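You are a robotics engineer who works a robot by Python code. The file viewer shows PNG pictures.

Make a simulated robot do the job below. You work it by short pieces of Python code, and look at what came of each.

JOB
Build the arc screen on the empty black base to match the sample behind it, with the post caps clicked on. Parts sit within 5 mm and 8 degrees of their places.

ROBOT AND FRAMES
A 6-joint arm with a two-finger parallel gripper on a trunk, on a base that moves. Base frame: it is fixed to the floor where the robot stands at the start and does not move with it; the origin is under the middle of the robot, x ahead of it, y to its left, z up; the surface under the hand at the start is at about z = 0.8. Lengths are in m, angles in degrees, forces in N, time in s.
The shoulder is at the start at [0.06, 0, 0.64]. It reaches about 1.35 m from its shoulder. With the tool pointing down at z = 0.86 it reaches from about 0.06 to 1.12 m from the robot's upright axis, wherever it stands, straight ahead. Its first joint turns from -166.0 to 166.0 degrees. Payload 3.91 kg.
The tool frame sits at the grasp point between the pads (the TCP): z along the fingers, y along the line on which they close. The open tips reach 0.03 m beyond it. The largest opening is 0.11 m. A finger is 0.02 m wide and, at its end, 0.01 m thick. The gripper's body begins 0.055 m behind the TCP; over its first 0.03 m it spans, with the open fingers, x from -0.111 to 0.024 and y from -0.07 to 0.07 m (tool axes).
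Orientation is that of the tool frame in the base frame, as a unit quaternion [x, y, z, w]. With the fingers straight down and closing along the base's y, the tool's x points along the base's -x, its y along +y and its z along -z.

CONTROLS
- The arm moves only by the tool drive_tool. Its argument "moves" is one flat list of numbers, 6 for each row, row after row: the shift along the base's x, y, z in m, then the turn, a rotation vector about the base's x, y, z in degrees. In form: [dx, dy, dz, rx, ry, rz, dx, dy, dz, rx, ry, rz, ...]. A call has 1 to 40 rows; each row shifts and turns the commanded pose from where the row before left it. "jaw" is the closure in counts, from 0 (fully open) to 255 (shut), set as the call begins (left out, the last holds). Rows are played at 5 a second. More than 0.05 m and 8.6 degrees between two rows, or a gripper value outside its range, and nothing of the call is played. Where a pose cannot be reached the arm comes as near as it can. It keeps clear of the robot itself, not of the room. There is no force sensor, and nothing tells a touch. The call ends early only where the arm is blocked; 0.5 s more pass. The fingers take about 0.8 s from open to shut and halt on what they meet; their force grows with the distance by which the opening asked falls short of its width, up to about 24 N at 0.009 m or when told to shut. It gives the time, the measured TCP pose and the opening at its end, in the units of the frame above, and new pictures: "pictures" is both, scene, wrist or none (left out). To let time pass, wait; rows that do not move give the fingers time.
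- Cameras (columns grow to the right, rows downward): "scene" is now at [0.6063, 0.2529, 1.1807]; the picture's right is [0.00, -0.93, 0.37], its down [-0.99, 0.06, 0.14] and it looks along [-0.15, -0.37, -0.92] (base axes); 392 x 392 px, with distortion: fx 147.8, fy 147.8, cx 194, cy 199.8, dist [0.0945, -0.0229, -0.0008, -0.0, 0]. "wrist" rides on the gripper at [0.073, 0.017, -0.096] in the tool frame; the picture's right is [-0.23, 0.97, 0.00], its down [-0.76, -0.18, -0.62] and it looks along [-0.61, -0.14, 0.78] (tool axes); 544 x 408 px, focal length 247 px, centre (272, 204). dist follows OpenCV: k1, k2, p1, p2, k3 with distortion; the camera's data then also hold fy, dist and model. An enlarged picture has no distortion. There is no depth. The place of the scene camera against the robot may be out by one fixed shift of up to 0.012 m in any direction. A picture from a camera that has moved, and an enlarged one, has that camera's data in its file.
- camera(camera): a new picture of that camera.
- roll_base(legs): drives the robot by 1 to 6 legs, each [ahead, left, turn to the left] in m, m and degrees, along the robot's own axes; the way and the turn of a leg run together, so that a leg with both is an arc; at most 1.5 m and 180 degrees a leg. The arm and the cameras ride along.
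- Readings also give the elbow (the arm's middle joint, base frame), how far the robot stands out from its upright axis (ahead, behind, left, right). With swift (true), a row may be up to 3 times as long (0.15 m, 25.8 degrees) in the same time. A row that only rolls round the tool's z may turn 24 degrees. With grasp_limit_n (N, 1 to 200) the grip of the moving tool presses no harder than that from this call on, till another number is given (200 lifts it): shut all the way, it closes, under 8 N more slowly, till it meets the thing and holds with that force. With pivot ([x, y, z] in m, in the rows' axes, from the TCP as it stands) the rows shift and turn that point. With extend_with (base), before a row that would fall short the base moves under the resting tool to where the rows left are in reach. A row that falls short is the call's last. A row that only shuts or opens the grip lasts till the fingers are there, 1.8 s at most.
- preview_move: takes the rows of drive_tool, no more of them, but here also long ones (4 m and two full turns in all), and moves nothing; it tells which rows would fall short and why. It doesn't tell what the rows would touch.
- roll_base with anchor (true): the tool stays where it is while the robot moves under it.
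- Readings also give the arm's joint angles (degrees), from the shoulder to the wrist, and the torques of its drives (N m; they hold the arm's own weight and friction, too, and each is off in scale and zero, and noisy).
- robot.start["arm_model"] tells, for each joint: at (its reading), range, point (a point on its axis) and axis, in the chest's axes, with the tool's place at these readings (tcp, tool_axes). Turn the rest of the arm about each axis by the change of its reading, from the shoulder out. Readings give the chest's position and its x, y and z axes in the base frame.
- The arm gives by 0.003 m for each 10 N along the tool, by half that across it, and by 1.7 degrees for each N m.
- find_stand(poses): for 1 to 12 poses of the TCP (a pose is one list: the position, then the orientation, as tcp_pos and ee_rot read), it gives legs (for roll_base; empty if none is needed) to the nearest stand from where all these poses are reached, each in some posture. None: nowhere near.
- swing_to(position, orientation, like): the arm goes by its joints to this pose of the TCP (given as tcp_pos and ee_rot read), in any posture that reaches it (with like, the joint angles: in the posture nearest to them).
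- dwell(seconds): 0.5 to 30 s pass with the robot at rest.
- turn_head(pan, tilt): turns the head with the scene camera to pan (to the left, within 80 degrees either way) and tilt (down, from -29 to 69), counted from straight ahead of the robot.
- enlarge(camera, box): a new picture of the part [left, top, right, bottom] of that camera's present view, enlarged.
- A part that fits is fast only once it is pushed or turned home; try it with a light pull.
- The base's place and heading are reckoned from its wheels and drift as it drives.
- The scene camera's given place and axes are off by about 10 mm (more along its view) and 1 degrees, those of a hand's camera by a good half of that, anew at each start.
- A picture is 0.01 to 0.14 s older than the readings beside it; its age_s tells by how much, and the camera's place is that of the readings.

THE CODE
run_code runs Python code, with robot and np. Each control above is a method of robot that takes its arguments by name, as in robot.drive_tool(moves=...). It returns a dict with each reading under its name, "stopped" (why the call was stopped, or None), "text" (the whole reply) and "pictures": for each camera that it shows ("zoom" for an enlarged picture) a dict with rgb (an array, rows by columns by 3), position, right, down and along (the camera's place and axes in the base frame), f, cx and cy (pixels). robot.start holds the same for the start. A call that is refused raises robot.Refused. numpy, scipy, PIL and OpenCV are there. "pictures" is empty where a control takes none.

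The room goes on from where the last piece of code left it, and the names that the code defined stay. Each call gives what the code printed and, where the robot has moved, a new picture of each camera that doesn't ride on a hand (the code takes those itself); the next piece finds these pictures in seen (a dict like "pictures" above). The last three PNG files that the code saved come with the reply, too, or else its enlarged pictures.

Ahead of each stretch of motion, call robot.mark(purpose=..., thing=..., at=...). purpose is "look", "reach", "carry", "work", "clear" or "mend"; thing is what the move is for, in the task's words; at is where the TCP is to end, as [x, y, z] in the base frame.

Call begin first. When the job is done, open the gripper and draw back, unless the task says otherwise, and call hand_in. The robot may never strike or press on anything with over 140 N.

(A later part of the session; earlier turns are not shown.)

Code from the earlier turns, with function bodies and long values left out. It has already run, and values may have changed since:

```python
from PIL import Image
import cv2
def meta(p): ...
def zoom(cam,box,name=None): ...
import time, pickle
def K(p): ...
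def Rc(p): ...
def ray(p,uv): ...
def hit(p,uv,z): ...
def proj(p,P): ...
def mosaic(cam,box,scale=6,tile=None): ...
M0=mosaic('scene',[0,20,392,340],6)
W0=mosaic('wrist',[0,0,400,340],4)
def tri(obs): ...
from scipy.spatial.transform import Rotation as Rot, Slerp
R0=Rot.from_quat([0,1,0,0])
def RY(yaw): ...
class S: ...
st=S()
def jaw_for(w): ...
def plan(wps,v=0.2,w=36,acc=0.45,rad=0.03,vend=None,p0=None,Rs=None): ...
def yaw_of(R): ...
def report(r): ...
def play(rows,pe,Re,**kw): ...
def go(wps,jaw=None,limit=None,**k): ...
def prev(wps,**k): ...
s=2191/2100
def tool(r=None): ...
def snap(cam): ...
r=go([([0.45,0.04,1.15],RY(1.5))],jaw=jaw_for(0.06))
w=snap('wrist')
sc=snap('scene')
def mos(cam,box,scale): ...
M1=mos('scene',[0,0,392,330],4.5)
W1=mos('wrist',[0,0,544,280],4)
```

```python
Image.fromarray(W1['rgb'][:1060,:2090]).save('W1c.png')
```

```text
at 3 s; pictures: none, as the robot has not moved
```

View /workdir/runs/start0/W1c.png

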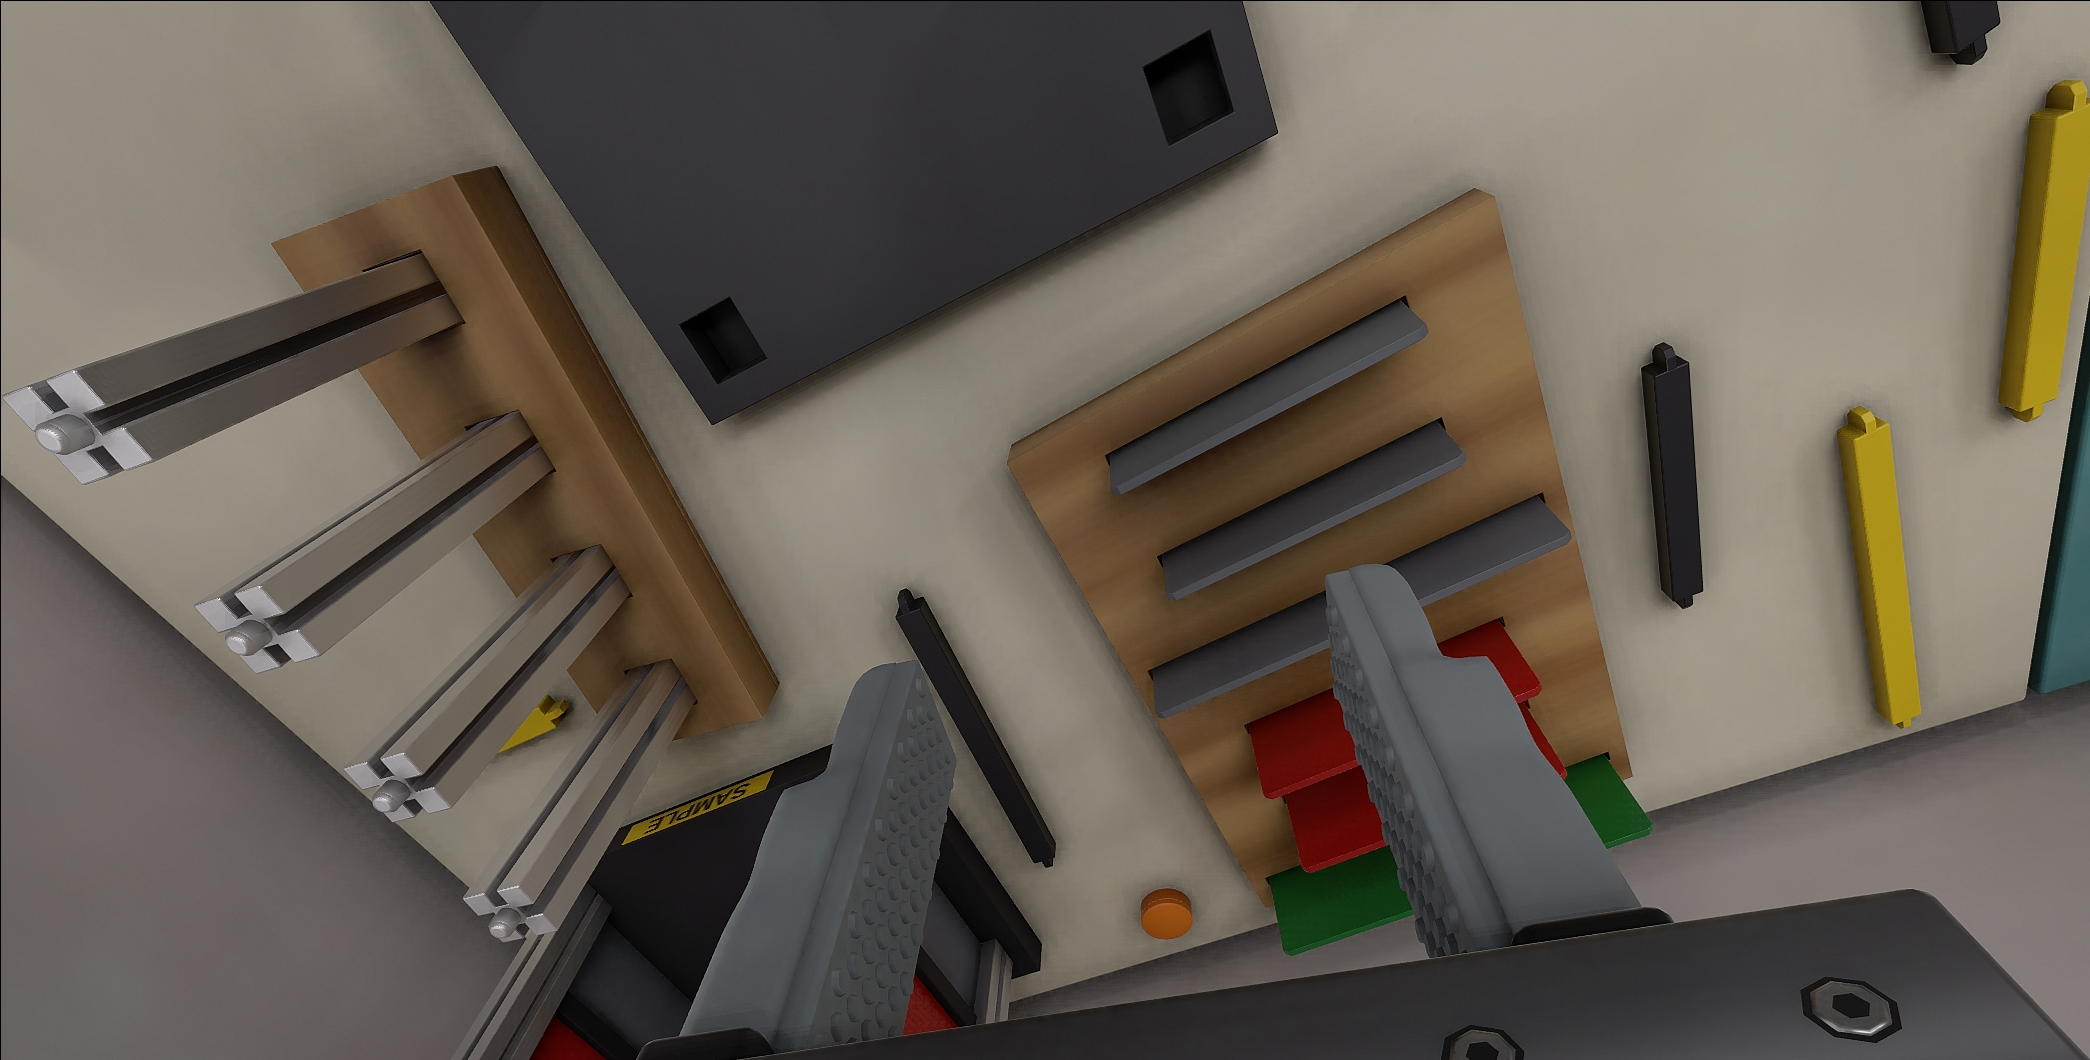

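```python
from scipy.optimize import least_squares
V={'M0':M0,'W0':W0,'M1':M1,'W1':W1}
for n,v in V.items(): v['pose']=n[1:]
OBS={}
def add(name,**kw):
    for vn,uv in kw.items():
        uv=np.array(uv,float)
        if vn=='M0': uv=(uv+0.5)*2191/2100-0.5
        OBS.setdefault(name,{})[vn]=uv
def addq(pre,**kw):
    for i,sfx in enumerate(['++','+-','--','-+']): add(pre+sfx,**{k:v[i] for k,v in kw.items()})
addq('BL',M0=[(1090,1243),(1135,1229),(1142,1272),(1098,1291)],W0=[(496,94),(449,129),(392,53),(443,15)],M1=[(341,1033),(404,1016),(420,1064),(359,1083)],W1=[(1234,111),(1169,146),(1142,67),(1211,29)])
addq('BR',M0=[(1405,1114),(1438,1101),(1441,1139),(1409,1154)],W0=[(145,345),(110,375),(51,319),(88,290)],M1=[(764,907),(805,897),(813,937),(772,950)],W1=[(767,357),(717,384),(679,324),(731,297)])
addq('FL',M0=[(1137,1478),(1178,1459),(1184,1497),(1144,1519)],M1=[(436,1285),(491,1265),(504,1305),(450,1327)])
addq('FR',M0=[(1425,1326),(1457,1310),(1459,1344),(1428,1361)],M1=[(808,1128),(845,1114),(852,1149),(815,1164)])
add('bBL',M0=(1062,1237),W0=(555,112),M1=(299,1017),W1=(1278,133)); add('bBR',M0=(1453,1074),W0=(121,415),M1=(822,869),W1=(713,425))
add('bFL',M0=(1128,1547),M1=(431,1357)); add('bFR',M0=(1475,1352),M1=(873,1156)); add('bBLbot',M0=(1044,1213),W0=(574,110),M1=(317,997))
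add('rFL',M0=(904,1189),W0=(784,167),M1=(45,957),W1=(1495,197)); add('rFR',M0=(1289,1022),W0=(415,446),M1=(597,798),W1=(1007,463)); add('rBL',M0=(647,435),W1=(1632,776))
add('pNL',M0=(1514,1234),M1=(901,1037),W1=(453,177)); add('pFL',M0=(1535,833),M1=(897,617),W1=(762,718),W0=(268,704)); add('pFR',M0=(1632,825),M1=(1019,621),W0=(147,739))
add('pin1',M0=(1928,1323),M1=(1212,1137),W1=(49,437)); add('pin2',M0=(1949,1193),M1=(1224,986),W1=(238,643)); add('pin3',M0=(1971,1055),M1=(1238,821),W1=(384,801)); add('pin4',M0=(1994,907),M1=(1253,639),W1=(499,929))
add('tabBL',W0=(1511,671),W1=(2026,698))
add('ys_c1',M0=(292,1229),W0=(1354,57)); add('ys_c2',M0=(151,918),W0=(1428,358),W1=(2057,401)); add('yl_c',M0=(97,376),W0=(1419,681),W1=(1921,718)); add('yl_c2',M0=(401,920),W0=(1275,390),W1=(1890,424))
add('sBLbot',M0=(1393,390),M1=(716,131),W1=(1041,944)); add('sFLbot',M0=(1423,768),W0=(429,706))
CAL={'wrist':np.zeros(6),'scene':np.zeros(9)}; PN={}
def corr(v,cal=None,pn=None):
    c=(cal or CAL)[v['cam']]; R=Rc(v); 
    U,_,Vt=np.linalg.svd(R); R=U@Vt
    p=v['position']+R@c[:3]; R=R@Rot.from_rotvec(c[3:6]).as_matrix()
    if len(c)>6: p=p+c[6:9]
    q=(PN if pn is None else pn).get(v.get('pose'))
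    if q is not None:
        D=Rot.from_rotvec(q[3:]).as_matrix(); t=v['tcp'][0]; p=t+q[:3]+D@(p-t); R=D@R
    o=dict(v); o['position']=p; o['right'],o['down'],o['along']=R.T; return o
def BA(verbose=True,extra=None):
    names=[n for n in OBS if len(OBS[n])>1]; poses=sorted({V[vn]['pose'] for n in names for vn in OBS[n]})
    X0=[tri([(corr(V[vn]),uv) for vn,uv in OBS[n].items()])[0] for n in names]
    x0=np.r_[CAL['wrist'],CAL['scene'],np.zeros(6*len(poses)),np.ravel(X0)]
    byv={vn:([i for i,n in enumerate(names) if vn in OBS[n]],np.array([OBS[n][vn] for n in names if vn in OBS[n]])) for vn in V}
    def unpack(x):
        return {'wrist':x[:6],'scene':x[6:15]},{p:x[15+6*i:21+6*i] for i,p in enumerate(poses)},x[15+6*len(poses):].reshape(-1,3)
    def f(x):
        cal,pn,X=unpack(x); res=[]
        for vn,(ii,uv) in byv.items():
            if len(ii): res.append(((proj(corr(V[vn],cal,pn),X[ii])-uv)/1.0).ravel())
        res+= [cal['wrist'][:3]/0.004,cal['wrist'][3:]/0.01,cal['scene'][:3]/0.01,cal['scene'][3:6]/0.02,cal['scene'][6:]/0.006]
        for p in poses: res+=[pn[p][:3]/0.0004,pn[p][3:]/0.0012]
        if extra: res+=extra(cal,pn,dict(zip(names,X)))
        return np.concatenate(res)
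    sol=least_squares(f,x0,loss='soft_l1',f_scale=1.5,x_scale=0.001)
    cal,pn,X=unpack(sol.x); CAL.update(cal); PN.update(pn); PT=dict(zip(names,X))
    if verbose:
        for c in cal: print(c,cal[c][:3]*1000,np.degrees(cal[c][3:6]),cal[c][6:]*1000)
        for p in pn: print(p,pn[p][:3]*1000,np.degrees(pn[p][3:]))
        for n in names: print(n,PT[n],{vn:round(float(np.linalg.norm(proj(corr(V[vn]),PT[n])[0]-uv)),1) for vn,uv in OBS[n].items()})
    return PT
PT=BA()
```

```text
wrist [-0.4493  0.6139 -2.0028] [-0.1896 -0.3872 -0.3673] []
scene [-5.5578 -8.1855 10.1066] [-0.4991  0.4228 -0.355 ] [-2.9545 11.0855 -3.1659]
0 [ 0.0097 -0.0123  0.0565] [0.021  0.0152 0.0045]
1 [-0.0097  0.0123 -0.0565] [-0.0293 -0.0134 -0.0028]
BL++ [0.41   0.0953 0.819 ] {'M0': 4.3, 'W0': 2.5, 'M1': 0.4, 'W1': 0.6}
BL+- [0.4152 0.0713 0.8194] {'M0': 0.1, 'W0': 0.5, 'M1': 1.0, 'W1': 0.7}
BL-- [0.391  0.0658 0.8196] {'M0': 1.8, 'W0': 0.7, 'M1': 0.6, 'W1': 0.4}
BL-+ [0.3858 0.0902 0.8194] {'M0': 1.6, 'W0': 1.3, 'M1': 0.4, 'W1': 0.5}
BR++ [ 0.4528 -0.0997  0.8189] {'M0': 0.6, 'W0': 2.6, 'M1': 1.6, 'W1': 0.9}
BR+- [ 0.4584 -0.1232  0.8197] {'M0': 0.5, 'W0': 0.5, 'M1': 0.9, 'W1': 1.1}
BR-- [ 0.4345 -0.1289  0.8193] {'M0': 0.7, 'W0': 1.1, 'M1': 0.5, 'W1': 0.4}
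BR-+ [ 0.4294 -0.1041  0.8202] {'M0': 0.6, 'W0': 0.4, 'M1': 0.3, 'W1': 0.1}
FL++ [0.2742 0.0653 0.8182] {'M0': 0.2, 'M1': 0.2}
FL+- [0.2781 0.0408 0.8185] {'M0': 0.4, 'M1': 0.3}
FL-- [0.2532 0.0358 0.8181] {'M0': 0.4, 'M1': 0.4}
FL-+ [0.2486 0.0604 0.8182] {'M0': 0.4, 'M1': 0.4}
FR++ [ 0.3165 -0.1297  0.8183] {'M0': 0.6, 'M1': 0.6}
FR+- [ 0.3226 -0.1526  0.8205] {'M0': 0.2, 'M1': 0.2}
FR-- [ 0.2973 -0.1591  0.8188] {'M0': 0.4, 'M1': 0.4}
FR-+ [ 0.2917 -0.1352  0.818 ] {'M0': 0.4, 'M1': 0.5}
bBL [0.4193 0.1105 0.818 ] {'M0': 3.6, 'W0': 3.9, 'M1': 0.5, 'W1': 1.5}
bBR [ 0.4734 -0.1324  0.8198] {'M0': 0.4, 'W0': 0.7, 'M1': 0.5, 'W1': 0.4}
bFL [0.2345 0.0695 0.818 ] {'M0': 0.3, 'M1': 0.3}
bFR [ 0.2884 -0.1741  0.8184] {'M0': 0.3, 'M1': 0.3}
bBLbot [0.4194 0.1096 0.7954] {'M0': 1.0, 'W0': 0.8, 'M1': 0.1}
rFL [0.4546 0.1867 0.8193] {'M0': 1.1, 'W0': 2.4, 'M1': 0.4, 'W1': 2.0}
rFR [ 0.5136 -0.0142  0.8207] {'M0': 0.6, 'W0': 0.2, 'M1': 0.5, 'W1': 0.4}
rBL [0.7417 0.2707 0.821 ] {'M0': 0.1, 'W1': 0.1}
pNL [ 0.3718 -0.1816  0.8309] {'M0': 0.3, 'M1': 1.0, 'W1': 0.4}
pFL [ 0.61   -0.1664  0.83  ] {'M0': 0.8, 'M1': 0.7, 'W1': 0.2, 'W0': 0.7}
pFR [ 0.6149 -0.2462  0.8298] {'M0': 0.5, 'M1': 0.3, 'W0': 0.2}
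pin1 [ 0.4023 -0.2191  0.9986] {'M0': 0.5, 'M1': 0.4, 'W1': 0.2}
pin2 [ 0.4623 -0.215   0.9988] {'M0': 0.6, 'M1': 0.3, 'W1': 0.3}
pin3 [ 0.522  -0.211   0.9988] {'M0': 1.0, 'M1': 0.5, 'W1': 1.8}
pin4 [ 0.5823 -0.2078  0.9985] {'M0': 0.9, 'M1': 0.1, 'W1': 1.2}
tabBL [0.7338 0.4591 0.8197] {'W0': 5.4, 'W1': 5.2}
ys_c1 [0.4699 0.3999 0.8097] {'M0': 1.1, 'W0': 2.1}
ys_c2 [0.5795 0.4234 0.8114] {'M0': 1.0, 'W0': 2.2, 'W1': 1.0}
yl_c [0.7357 0.4144 0.8152] {'M0': 0.8, 'W0': 0.8, 'W1': 2.1}
yl_c2 [0.5769 0.3586 0.8107] {'M0': 0.7, 'W0': 1.1, 'W1': 1.6}
sBLbot [ 0.8291 -0.0756  0.797 ] {'M0': 1.0, 'M1': 1.2, 'W1': 0.4}
sFLbot [ 0.645  -0.1173  0.7953] {'M0': 0.1, 'W0': 0.1}
at 3 s; pictures: none, as the robot has not moved
```

```python
robot.mark(purpose='look',thing='fingers and posts',at=[float(x) for x in st.p])
r=robot.turn_head(pan=5,tilt=35); st.last=r; report(r); print(r['text'])
p=r['pictures']['scene']; t,R=tool(); print(R.inv().apply(p['position']-t),R.inv().apply(p['along']))
t,R=M1['tcp']; print(R.inv().apply(M1['position']-t),R.inv().apply(M1['along']))
```

```text
t 4.4 tcp [0.45   0.0394 1.1507] err mm [ 0.  -0.6  0.7] yaw 1.38 rot err [ 0.11  0.   -0.12] open 0.06 stop None
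time_s: 4.4
tcp_pos: [0.45, 0.0394, 1.1507]
ee_rot: [-0.012, 1.0, 0.001, 0.0]
opening: 0.06
joint angles: [-5.7, -18.2, 0.0, 98.3, 0.1, 99.8, 4.2]
joint torques: [-0.08, -4.27, 0.04, -24.42, -0.25, -0.26, 0.25]
elbow: [-0.079, -0.0135, 1.2183]
robot x, y, heading: [0.0016, 0.0019, 0.0]
stands out: [0.561, 0.305, 0.305, 0.305]
chest position: [0.0607, 0.0004, 0.6392]
chest axes: [[1.0, 0.0, -0.0014], [0.0, 1.0, 0.0], [0.0014, 0.0, 1.0]]
head pan, tilt: [-0.1, 30.1]
cut short: leg 1
[-0.0479 -0.0004 -0.0162] [ 0.5021 -0.0013  0.8648]
[-0.0921 -0.0447 -0.0191] [ 0.1513 -0.3676  0.9176]
at 4 s; pictures: scene
```

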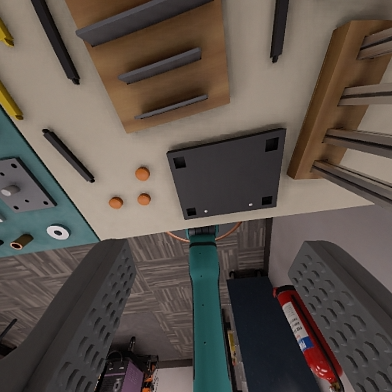

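```python
w2=snap('wrist')
d=np.abs(w2['rgb'].astype(int)-w['rgb'].astype(int)).sum(2)
print(d.mean(),np.percentile(d,[50,90,99,99.9]))
dd=np.clip(cv2.GaussianBlur(w2['rgb'].astype(np.float32)-w['rgb'].astype(np.float32),(0,0),2)*8+128,0,255).astype(np.uint8)
Image.fromarray(np.hstack([w2['rgb'],dd])).save('w.png')
print({k:v for k,v in st.last.items() if k not in('pictures','text')})
```

```text
19.241912665801614 [ 19.  30.  43. 104.]
{'stopped': None, 'time_s': 4.4, 'tcp_pos': [0.45, 0.0394, 1.1507], 'ee_rot': [-0.012, 1.0, 0.001, 0.0], 'opening': 0.06, 'joint angles': [-5.7, -18.2, 0.0, 98.3, 0.1, 99.8, 4.2], 'joint torques': [-0.08, -4.27, 0.04, -24.42, -0.25, -0.26, 0.25], 'elbow': [-0.079, -0.0135, 1.2183], 'robot x, y, heading': [0.0016, 0.0019, 0.0], 'stands out': [0.561, 0.305, 0.305, 0.305], 'chest position': [0.0607, 0.0004, 0.6392], 'chest axes': [[1.0, 0.0, -0.0014], [0.0, 1.0, 0.0], [0.0014, 0.0, 1.0]], 'head pan, tilt': [-0.1, 30.1], 'cut short': 'leg 1'}
at 4 s; pictures: w.png
```

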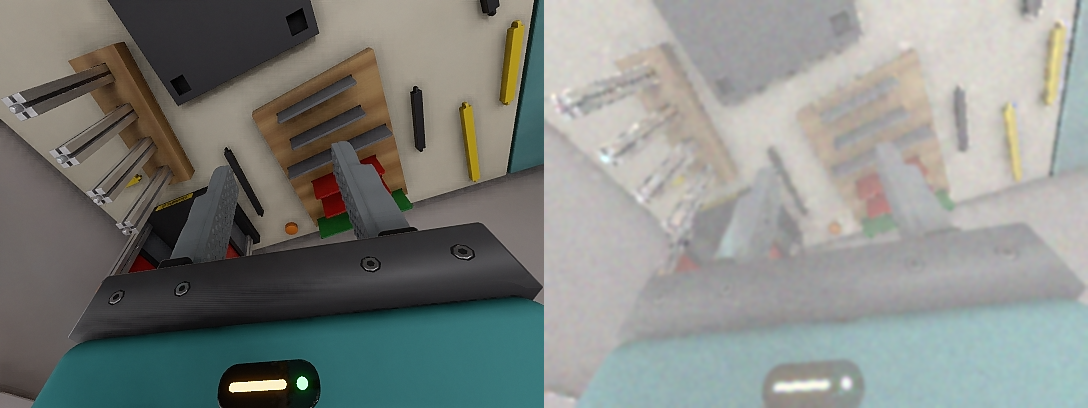

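```python
M2=mos('scene',[0,0,392,392],3); M2['pose']='1'; Image.fromarray(M2['rgb']).save('M2.png')
robot.mark(purpose='look',thing='sample',at=[float(x) for x in st.p])
r=robot.turn_head(pan=0,tilt=-25); st.last=r; report(r); print(r['stands out'],r['head pan, tilt'],r.get('cut short'))
p=r['pictures']['scene']; t,R=tool(); print(R.inv().apply(p['position']-t),R.inv().apply(p['along']))
```

```text
t 6.0 tcp [0.45   0.0394 1.1507] err mm [ 0.  -0.6  0.7] yaw 1.38 rot err [ 0.11  0.   -0.12] open 0.06 stop None
[0.609, 0.305, 0.305, 0.305] [-0.1, -24.9] None
[-0.1571 -0.0003 -0.0343] [-0.4215 -0.      0.9068]
at 6 s; pictures: scene, M2.png
```

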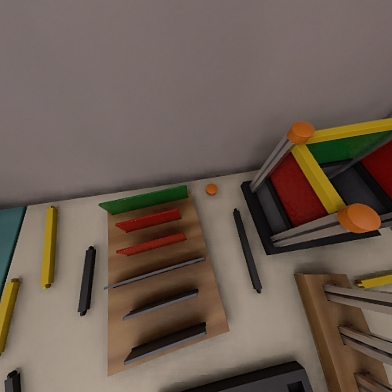

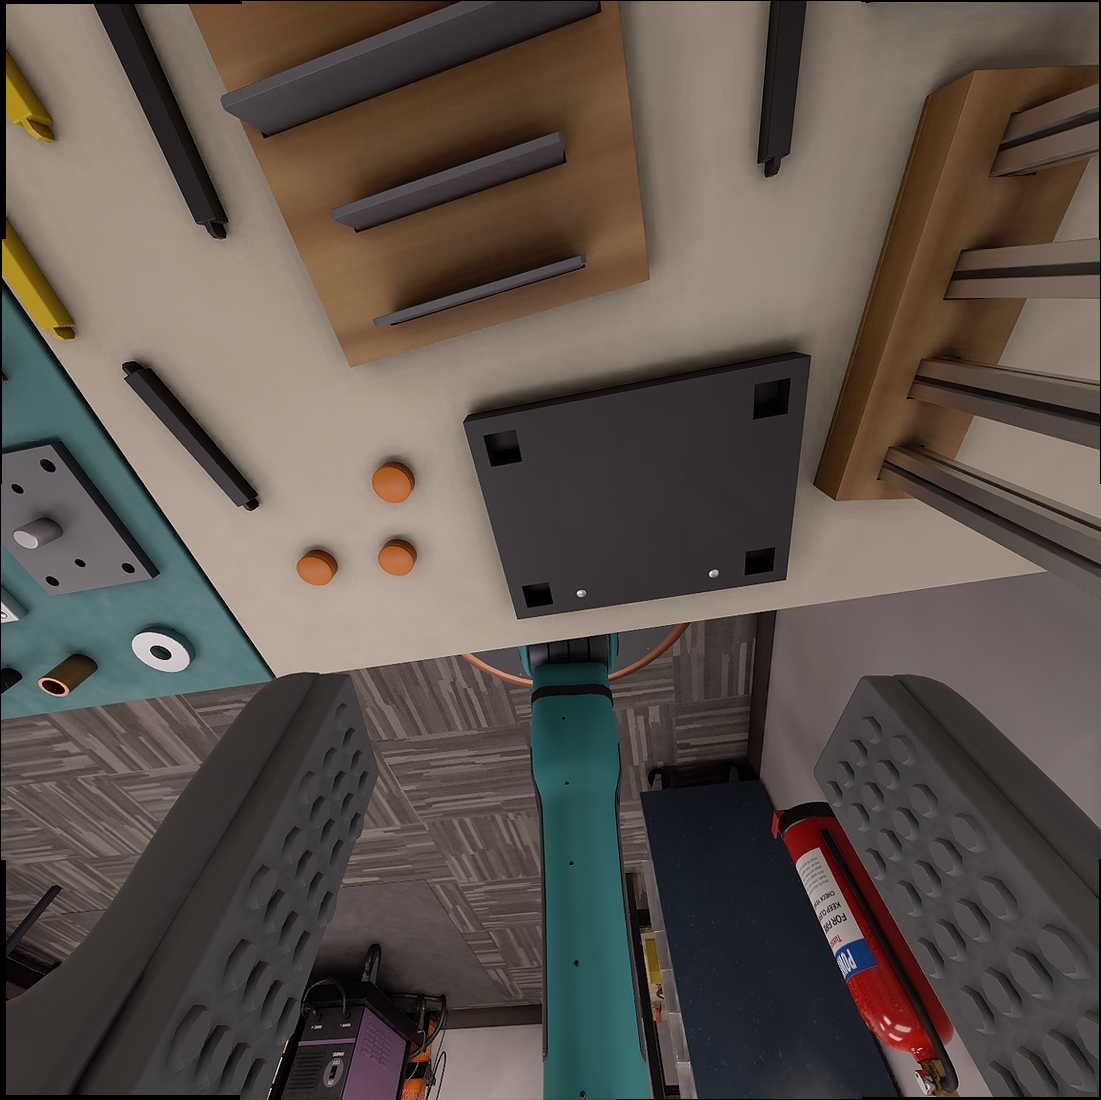

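```python
M3=mos('scene',[0,110,392,392],4.5); M3['pose']='1'; Image.fromarray(M3['rgb']).save('M3.png'); print(M3['rgb'].shape)
V['M2']=M2; V['M3']=M3
```

```text
(1204, 1649, 3)
at 6 s; pictures: M3.png
```

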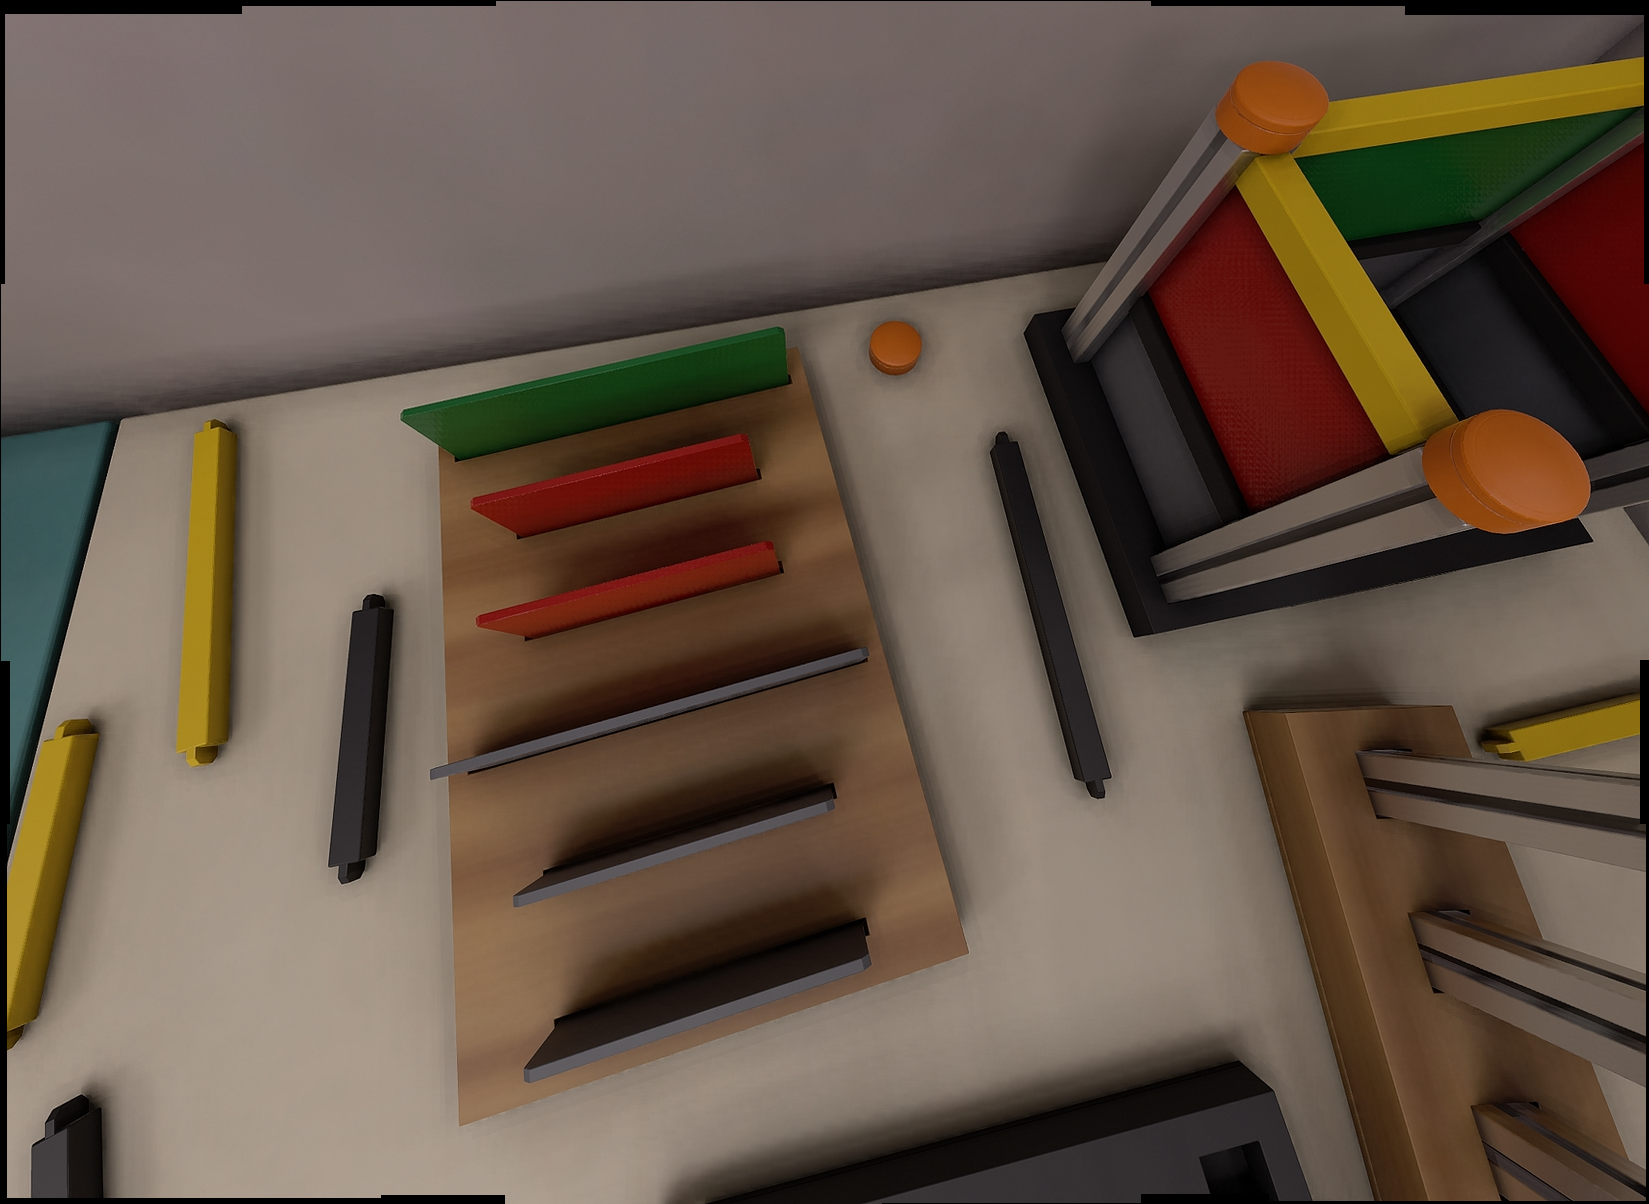

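```python
addq('BL',M2=[(483,435),(516,429),(522,461),(490,466)]); addq('BR',M2=[(754,384),(791,378),(787,414),(752,419)])
addq('FL',M2=[(522,586),(550,582),(553,605),(526,608)]); addq('FR',M2=[(745,552),(775,547),(773,572),(744,576)])
add('bBL',M2=(464,420)); add('bBR',M2=(811,355),M3=(1273,1091)); add('bFL',M2=(518,618)); add('bFR',M2=(786,579))
add('rFL',M2=(351,367),M3=(459,1126)); add('rFR',M2=(650,279),M3=(969,953)); add('pNL',M2=(835,500)); add('pFL',M2=(974,71),M3=(1284,712)); add('pFR',M3=(1452,706))
add('BR++',M3=(1199,1156)); add('BR+-',M3=(1259,1141)); add('sBLbot',M3=(1024,333)); add('sFLbot',M3=(1135,637)); add('yl_c2',M3=(176,751))
del OBS['tabBL']
robot.mark(purpose='reach',thing='first post',at=[0.402,-0.219,1.0])
r=go([([0.41,-0.2,1.11],RY(3.3)),([0.402,-0.219,1.075],RY(3.6))],jaw=jaw_for(0.05),rad=0.04)
print(r['stands out'])
W4=mos('wrist',[60,0,460,260],4); M4=mos('scene',[60,130,330,392],4.5)
for n,v in (('W4',W4),('M4',M4)): v['pose']='4'; V[n]=v
Image.fromarray(W4['rgb']).save('W4.png'); Image.fromarray(M4['rgb']).save('M4.png')
```

```text
t 8.5 tcp [ 0.4002 -0.2222  1.0767] err mm [-1.8 -3.2  1.7] yaw 3.55 rot err [ 0.23  0.01 -0.05] open 0.05 stop None
[0.561, 0.305, 0.305, 0.305]
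at 8 s; pictures: scene, W4.png, M4.png
```

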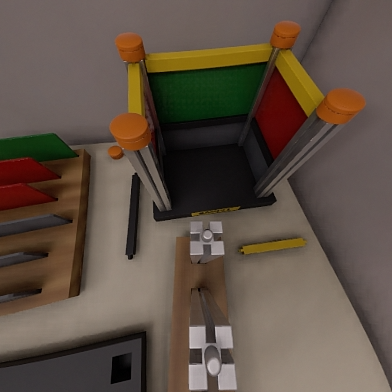

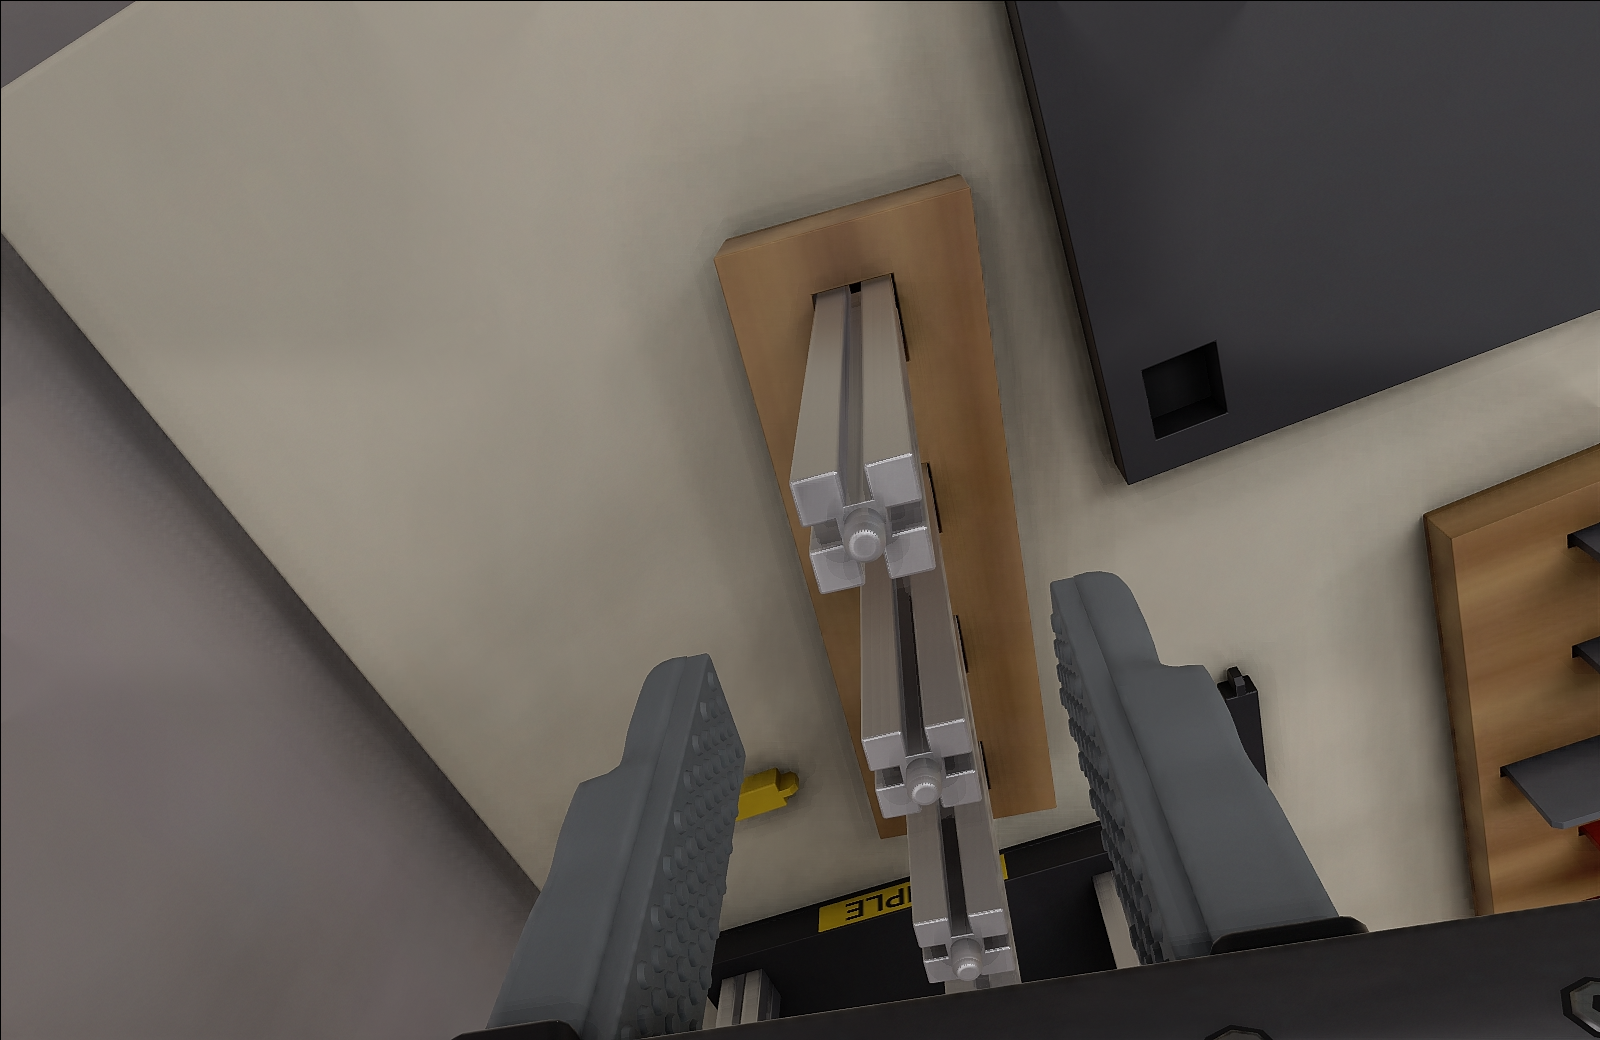

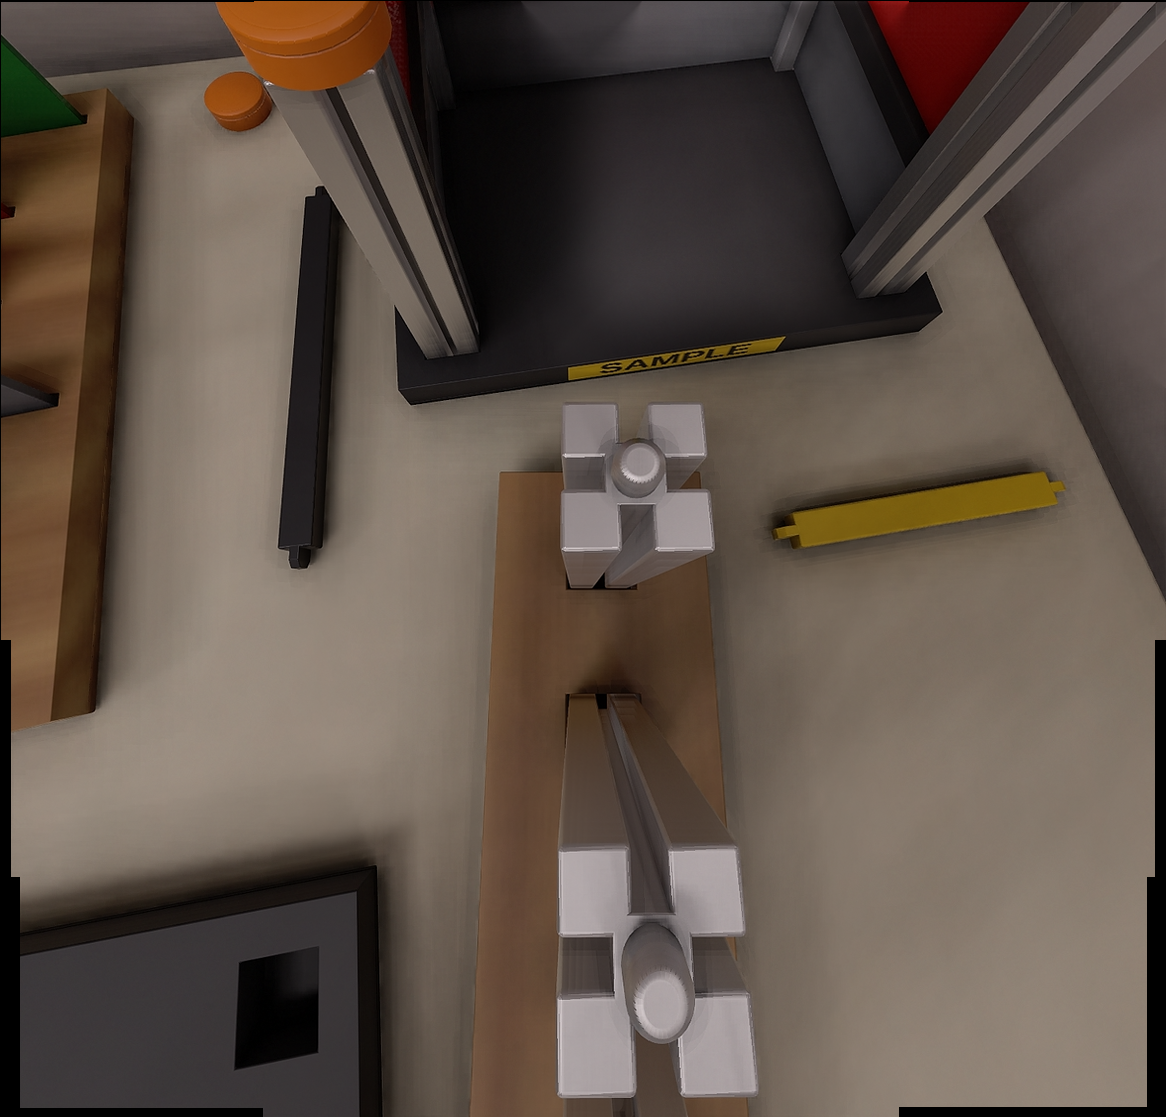

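```python
print(st.last['text'])
for n in ['W0','W1','W4']:
    v=V[n]; t,R=v['tcp']; print(n,R.inv().apply(v['position']-t),R.inv().apply(v['along']),R.inv().apply(v['right']))
r=robot.camera(camera='wrist'); print(r['text'],meta(r['pictures']['wrist']))
addq('BR',W4=[(1228,412),(1156,440),(1142,370),(1217,340)],M4=[(239,963),(319,947),(319,1053),(235,1069)])
add('bBR',W4=(1129,485),M4=(357,893)); add('rFR',W4=(1450,538),M4=(51,721)); add('pNL',W4=(971,193)); add('pFL',W4=(1056,806),M4=(499,472)); add('pFR',W4=(880,838),M4=(700,473))
add('pNR',W1=(271,243),W4=(714,259)); add('pin1',W4=(864,545)); add('pin2',W4=(924,795)); add('pin3',W4=(967,969),M4=(660,1003)); add('pin4',M4=(640,464)); add('sFLbot',M4=(411,405))
def BAq():
    PT=BA(verbose=False)
    for c in CAL: print(c,CAL[c][:3]*1000,np.degrees(CAL[c][3:6]),CAL[c][6:]*1000)
    for p in PN: print(p,PN[p][:3]*1000,np.degrees(PN[p][3:]))
    return PT
PT=BAq()
for n in ['BR++','bBR','bBL','bFL','rFR','pNL','pFL','pFR','pin1','pin2','pin3','pin4','sFLbot']: print(n,PT[n],{vn:round(float(np.linalg.norm(proj(corr(V[vn]),PT[n])[0]-uv)),1) for vn,uv in OBS[n].items()})
```

```text
time_s: 8.5
tcp_pos: [0.4002, -0.2222, 1.0767]
ee_rot: [-0.031, 1.0, 0.002, 0.0]
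opening: 0.05
joint angles: [33.2, -18.1, 0.0, 106.2, 0.3, 91.8, -36.7]
joint torques: [-0.37, -5.11, 0.2, -24.82, -0.22, -0.39, 0.24]
elbow: [-0.057, 0.0759, 1.2196]
joints allow a turn about the tool's z of: [200.0, -130.0]
robot x, y, heading: [0.0016, 0.0019, 0.0]
stands out: [0.561, 0.305, 0.305, 0.305]
chest position: [0.0607, 0.0002, 0.6392]
chest axes: [[1.0, 0.0, -0.0014], [0.0, 1.0, 0.0003], [0.0014, -0.0003, 1.0]]
head pan, tilt: [-0.1, -25.0]
W0 [ 0.0725  0.0161 -0.096 ] [-0.6059 -0.1418  0.7828] [-0.2267  0.9739  0.0009]
W1 [ 0.0725  0.0162 -0.0959] [-0.6073 -0.1417  0.7817] [-0.2267  0.974   0.0005]
W4 [ 0.072   0.0186 -0.0948] [-0.6102 -0.1424  0.7793] [-0.2287  0.9735 -0.0012]
taken {'position': array([ 0.3272, -0.2085,  1.1716]), 'right': array([0.168 , 0.9858, 0.0051]), 'down': array([ 0.7682, -0.1341,  0.6261]), 'along': array([ 0.6178, -0.1012, -0.7798]), 'f': 247.2, 'cx': 272.0, 'cy': 204.0, 'age_s': 0.116}
wrist [  1.7408  -3.1002 -16.3588] [-0.0682 -0.5348 -0.3685] []
scene [-10.9408   0.4405  -0.2785] [-0.7394  0.4491 -0.3293] [-6.4915  5.7399 -3.3847]
0 [ 0.181  -0.0255 -0.0497] [0.0634 0.004  0.0134]
1 [-0.1064  0.0325 -0.1707] [-0.0228 -0.0046  0.0494]
4 [-0.069  -0.0069  0.2287] [ 0.0038 -0.0103 -0.0256]
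BR++ [ 0.4407 -0.0955  0.8278] {'M0': 0.5, 'W0': 3.8, 'M1': 1.6, 'W1': 0.6, 'M2': 0.6, 'M3': 0.7, 'W4': 1.0, 'M4': 0.2}
bBR [ 0.4608 -0.129   0.8282] {'M0': 0.1, 'W0': 1.1, 'M1': 0.4, 'W1': 1.0, 'M2': 0.5, 'M3': 0.7, 'W4': 0.6, 'M4': 2.1}
bBL [0.4071 0.1144 0.826 ] {'M0': 4.0, 'W0': 3.9, 'M1': 0.4, 'W1': 1.3, 'M2': 1.3}
bFL [0.2217 0.0736 0.8267] {'M0': 0.6, 'M1': 0.3, 'M2': 0.9}
rFR [ 0.5014 -0.0107  0.8283] {'M0': 0.9, 'W0': 0.4, 'M1': 0.5, 'W1': 0.3, 'M2': 0.0, 'M3': 0.4, 'W4': 0.5, 'M4': 1.1}
pNL [ 0.3595 -0.1777  0.84  ] {'M0': 1.0, 'M1': 1.0, 'W1': 0.9, 'M2': 0.6, 'W4': 1.3}
pFL [ 0.5975 -0.1622  0.8385] {'M0': 0.4, 'M1': 1.6, 'W1': 1.1, 'W0': 0.8, 'M2': 0.9, 'M3': 0.8, 'W4': 0.9, 'M4': 0.4}
pFR [ 0.6024 -0.242   0.8386] {'M0': 1.1, 'M1': 0.6, 'W0': 0.5, 'M3': 0.5, 'W4': 1.1, 'M4': 0.7}
pin1 [ 0.3903 -0.2157  1.0073] {'M0': 0.5, 'M1': 0.5, 'W1': 0.4, 'W4': 0.3}
pin2 [ 0.4505 -0.2117  1.0073] {'M0': 0.2, 'M1': 0.5, 'W1': 1.1, 'W4': 1.0}
pin3 [ 0.5101 -0.2076  1.0069] {'M0': 1.8, 'M1': 1.3, 'W1': 1.3, 'W4': 1.4, 'M4': 0.4}
pin4 [ 0.5704 -0.2039  1.007 ] {'M0': 1.0, 'M1': 0.8, 'W1': 1.3, 'M4': 0.4}
sFLbot [ 0.6323 -0.1132  0.8039] {'M0': 0.9, 'W0': 0.4, 'M3': 0.7, 'M4': 0.5}
at 8 s; pictures: none, as the robot has not moved
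```

```python
t,R=W0['tcp']; 
HEp=np.array([0.0725,0.01615,-0.09595]); 
def orth(M):
    U,_,Vt=np.linalg.svd(M); return U@Vt
HER=orth(W0['tcp'][1].as_matrix().T@Rc(W0)+W1['tcp'][1].as_matrix().T@Rc(W1))
def tcp_from(p):
    R=orth(Rc(p))@HER.T; return p['position']-R@HEp, Rot.from_matrix(R)
def settle():
    last=None
    for i in range(12):
        p=robot.camera(camera='wrist')['pictures']['wrist']
        if last is not None and np.abs(p['position']-last['position']).max()<6e-5 and np.abs(p['along']-last['along']).max()<2e-4: break
        last=p; time.sleep(0.3)
    st.tcp=tcp_from(p); st.w=p
    return st.tcp
def where():
    t,R=settle(); print('settled',t,'err mm',np.round((t-st.p)*1000,1),'yaw %.2f'%yaw_of(R),'rot err',np.round((R*st.R.inv()).as_rotvec(degrees=True),2)); return t,R
def mos(cam,box,scale):
    tc=settle(); m=mosaic(cam,box,scale); m['tcp']=tc; m['cam']=cam; m['head']=tuple(st.last['head pan, tilt']); m['opening']=st.last['opening']; return m
where(); print(W4['position'],st.w['position'],W4['along'],st.w['along'])
W4['tcp']=M4['tcp']=st.tcp
Fz=mos('wrist',[195,130,375,262],6); Image.fromarray(Fz['rgb']).save('a.png'); print(meta(Fz))
```

```text
settled [ 0.401  -0.2198  1.076 ] err mm [-1.  -0.8  1. ] yaw 3.43 rot err [ 0.29 -0.28 -0.17]
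[ 0.3272 -0.2085  1.1716] [ 0.3272 -0.2085  1.1716] [ 0.6178 -0.1012 -0.7798] [ 0.6178 -0.1012 -0.7798]
{'position': array([ 0.3272, -0.2085,  1.1716]), 'right': array([0.168 , 0.9858, 0.0051]), 'down': array([ 0.7682, -0.1341,  0.6261]), 'along': array([ 0.6178, -0.1012, -0.7798]), 'f': 1483.1999999999998, 'cx': np.float64(462.0445046020574), 'cy': np.float64(444.77931781266915), 'tcp': (array([ 0.401 , -0.2198,  1.076 ]), Rotation.from_matrix(array([[-0.9982, -0.0599,  0.0049],
                            [-0.0599,  0.9982,  0.005 ],
                            [-0.0052,  0.0047, -1.    ]]))), 'cam': 'wrist', 'head': (-0.1, -25.0), 'opening': 0.05}
at 8 s; pictures: a.png
```

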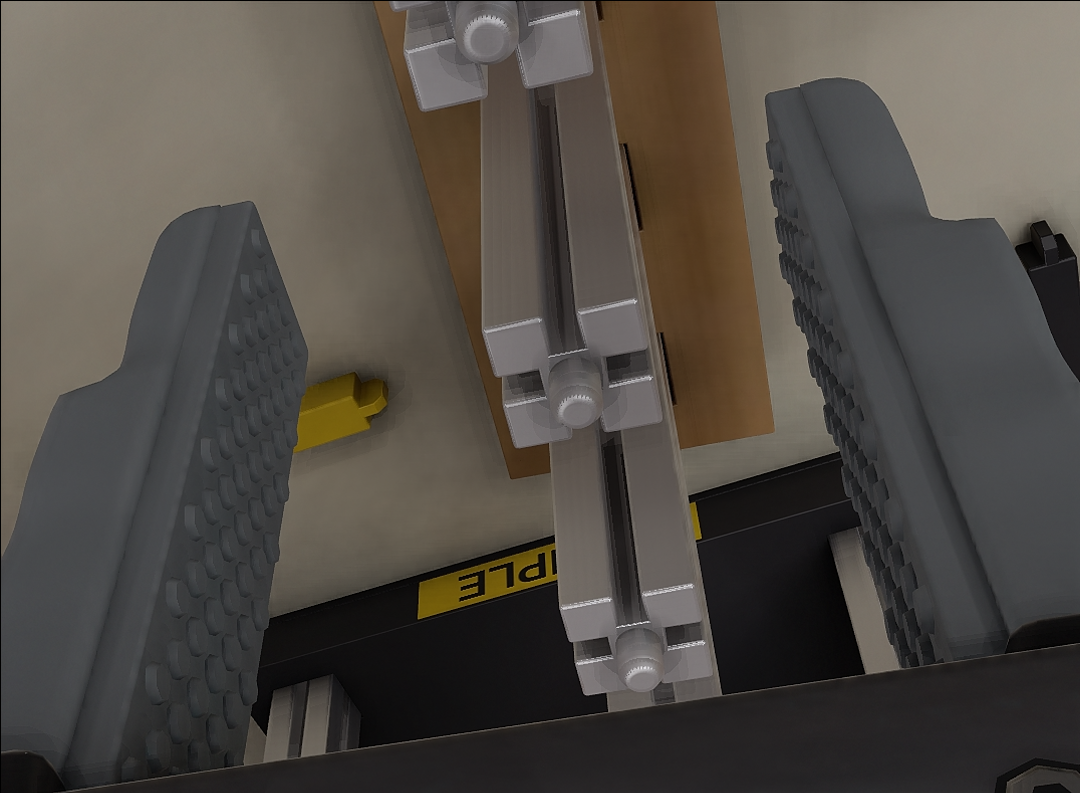

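```python
for n in ['W0','W1']: V[n]['tcp']=tcp_from(V[n])
V['M0']['tcp']=W0['tcp']; V['M1']['tcp']=W1['tcp']; M2['tcp']=W1['tcp']; M3['tcp']=W1['tcp']
Fz['pose']='4'
FO=[(Fz,0,1,-1,(250,201)),(Fz,1,1,-1,(220,206)),(Fz,2,1,-1,(61,396)),(Fz,0,-1,-1,(308,356)),(Fz,0,1,1,(766,95)),(Fz,1,1,1,(801,85)),(Fz,2,1,1,(995,219)),
(W1,0,1,-1,(916,661)),(W1,1,1,-1,(896,663)),(W1,2,1,-1,(784,790)),(W1,0,-1,-1,(957,762)),(W1,0,1,1,(1326,575)),(W1,1,1,1,(1349,570)),(W1,2,1,1,(1488,657)),
(W0,0,1,-1,(767,692)),(W0,1,1,-1,(748,694)),(W0,2,1,-1,(611,824)),(W0,0,-1,-1,(815,786)),(W0,0,1,1,(1507,535)),(W0,1,1,1,(1533,532)),(W0,0,-1,1,(1502,660)),
(M2,0,-1,1,(349,675)),(M2,1,-1,1,(320,674)),(M2,0,1,1,(378,765)),(M2,0,-1,-1,(864,676)),(M2,1,-1,-1,(895,675)),(M2,0,1,-1,(814,772))]
FP=np.array([[0.009,0.001,0.03],[0.009,0.004,0.03],[0.009,0.016,0.01]])
def finger_res(cal,FP,raw=False):
    res=[]
    for v,k,sx,sy,uv in FO:
        t,R=v['tcp']; P=t+R.apply([sx*FP[k,0],sy*(FP[k,1]+v['opening']/2),FP[k,2]])
        e=proj(corr(v,cal,{}),P)[0]-uv
        res.append(e if raw else e/(5 if v['cam']=='scene' else 2.5))
    return res
def BA(verbose=True):
    global FP
    names=[n for n in OBS if len(OBS[n])>1]; poses=sorted({V[vn]['pose'] for n in names for vn in OBS[n]})
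    X0=[tri([(corr(V[vn]),uv) for vn,uv in OBS[n].items()])[0] for n in names]
    x0=np.r_[CAL['wrist'],CAL['scene'],FP.ravel(),np.zeros(6*len(poses)),np.ravel(X0)]
    byv={vn:([i for i,n in enumerate(names) if vn in OBS[n]],np.array([OBS[n][vn] for n in names if vn in OBS[n]])) for vn in V}
    def unpack(x):
        return {'wrist':x[:6],'scene':x[6:15]},x[15:24].reshape(3,3),{p:x[24+6*i:30+6*i] for i,p in enumerate(poses)},x[24+6*len(poses):].reshape(-1,3)
    def rob(e): return np.sign(e)*np.sqrt(2*2.25*(np.sqrt(1+e*e/2.25)-1))
    def f(x):
        cal,fp,pn,X=unpack(x); res=[]
        for vn,(ii,uv) in byv.items():
            if len(ii): res.append(rob((proj(corr(V[vn],cal,pn),X[ii])-uv).ravel()))
        res+=finger_res(cal,fp)+[[(fp[0,2]-0.03)/0.0005,(fp[1,2]-0.03)/0.001]]
        res+= [cal['wrist'][:3]/0.004,cal['wrist'][3:]/0.01,cal['scene'][:3]/0.01,cal['scene'][3:6]/0.02,cal['scene'][6:]/0.006]
        for p in poses: res+=[pn[p][:3]/0.0004,pn[p][3:]/0.0012]
        return np.concatenate(res)
    sol=least_squares(f,x0,x_scale=0.001)
    cal,FP,pn,X=unpack(sol.x); CAL.update(cal); PN.update(pn); print('cost',sol.cost,len(sol.fun)-len(sol.x))
    return dict(zip(names,X))
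PT=BAq(); print(FP); print(np.round(finger_res(CAL,FP,True),1).T)
for n in ['BR++','bBR','bBL','bFL','rFR','pNL','pFL','pFR','pin1','pin2','pin3','pin4','sFLbot']: print(n,PT[n],{vn:round(float(np.linalg.norm(proj(corr(V[vn]),PT[n])[0]-uv)),1) for vn,uv in OBS[n].items()})
```

```text
cost 106.14482479108534 273
wrist [-3.7923  1.0904 -7.1533] [-0.0891 -0.5721 -0.371 ] []
scene [-10.3505   0.0195  -0.1936] [-0.773   0.4675 -0.3004] [ 0.92   -1.1849 -7.8865]
0 [ 0.2772 -0.0242 -0.0982] [ 0.0631 -0.008   0.0198]
1 [-0.1074  0.0655 -0.1459] [-0.0284 -0.0085  0.0523]
4 [-0.1698 -0.0414  0.2441] [ 0.0124 -0.0011 -0.0128]
[[0.0098 0.0009 0.0301]
 [0.01   0.0041 0.0298]
 [0.0104 0.0143 0.0001]]
[[ 2.3  0.9 -1.4  0.4  1.3  0.4 -0.   1.   0.2  0.  -0.5  0.8  0.8 -0.6 -1.3 -2.4  0.7  0.1  1.  -0.2  2.2  6.2  6.7  6.2  4.6  2.3  2.3]
 [-0.7 -0.5 -0.3 -1.4 -0.4  1.3  0.7 -1.5 -0.1  0.1 -0.6  0.4 -0.2  0.8 -1.4 -0.1 -1.5  2.   3.2  0.2 -1.2 -2.9 -2.1  6.8 -2.2 -1.2  0.3]]
BR++ [ 0.4484 -0.1029  0.8237] {'M0': 0.6, 'W0': 3.9, 'M1': 1.7, 'W1': 0.4, 'M2': 0.7, 'M3': 0.6, 'W4': 1.3, 'M4': 0.2}
bBR [ 0.4685 -0.1363  0.8241] {'M0': 0.2, 'W0': 1.1, 'M1': 0.6, 'W1': 1.0, 'M2': 0.4, 'M3': 0.9, 'W4': 0.8, 'M4': 2.4}
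bBL [0.4148 0.1069 0.8216] {'M0': 4.0, 'W0': 3.7, 'M1': 0.4, 'W1': 1.3, 'M2': 1.3}
bFL [0.2295 0.0661 0.8224] {'M0': 0.6, 'M1': 0.3, 'M2': 1.0}
rFR [ 0.5091 -0.0182  0.8241] {'M0': 0.8, 'W0': 0.5, 'M1': 0.5, 'W1': 0.4, 'M2': 0.3, 'M3': 0.6, 'W4': 0.6, 'M4': 1.1}
pNL [ 0.3673 -0.1849  0.8361] {'M0': 1.1, 'M1': 1.2, 'W1': 1.0, 'M2': 0.7, 'W4': 1.5}
pFL [ 0.6051 -0.1696  0.8343] {'M0': 0.2, 'M1': 1.8, 'W1': 1.1, 'W0': 1.0, 'M2': 1.4, 'M3': 0.9, 'W4': 1.1, 'M4': 0.3}
pFR [ 0.6099 -0.2493  0.8346] {'M0': 1.1, 'M1': 0.7, 'W0': 0.6, 'M3': 0.5, 'W4': 1.5, 'M4': 0.9}
pin1 [ 0.398  -0.2228  1.0032] {'M0': 0.4, 'M1': 0.8, 'W1': 0.5, 'W4': 0.2}
pin2 [ 0.4581 -0.2189  1.0031] {'M0': 0.2, 'M1': 0.3, 'W1': 1.2, 'W4': 0.7}
pin3 [ 0.5178 -0.215   1.0027] {'M0': 1.8, 'M1': 1.5, 'W1': 1.5, 'W4': 1.7, 'M4': 0.0}
pin4 [ 0.578  -0.2113  1.0027] {'M0': 1.0, 'M1': 0.8, 'W1': 1.4, 'M4': 0.4}
sFLbot [ 0.6398 -0.1208  0.7998] {'M0': 1.1, 'W0': 0.6, 'M3': 0.6, 'M4': 0.6}
at 8 s; pictures: none, as the robot has not moved
```

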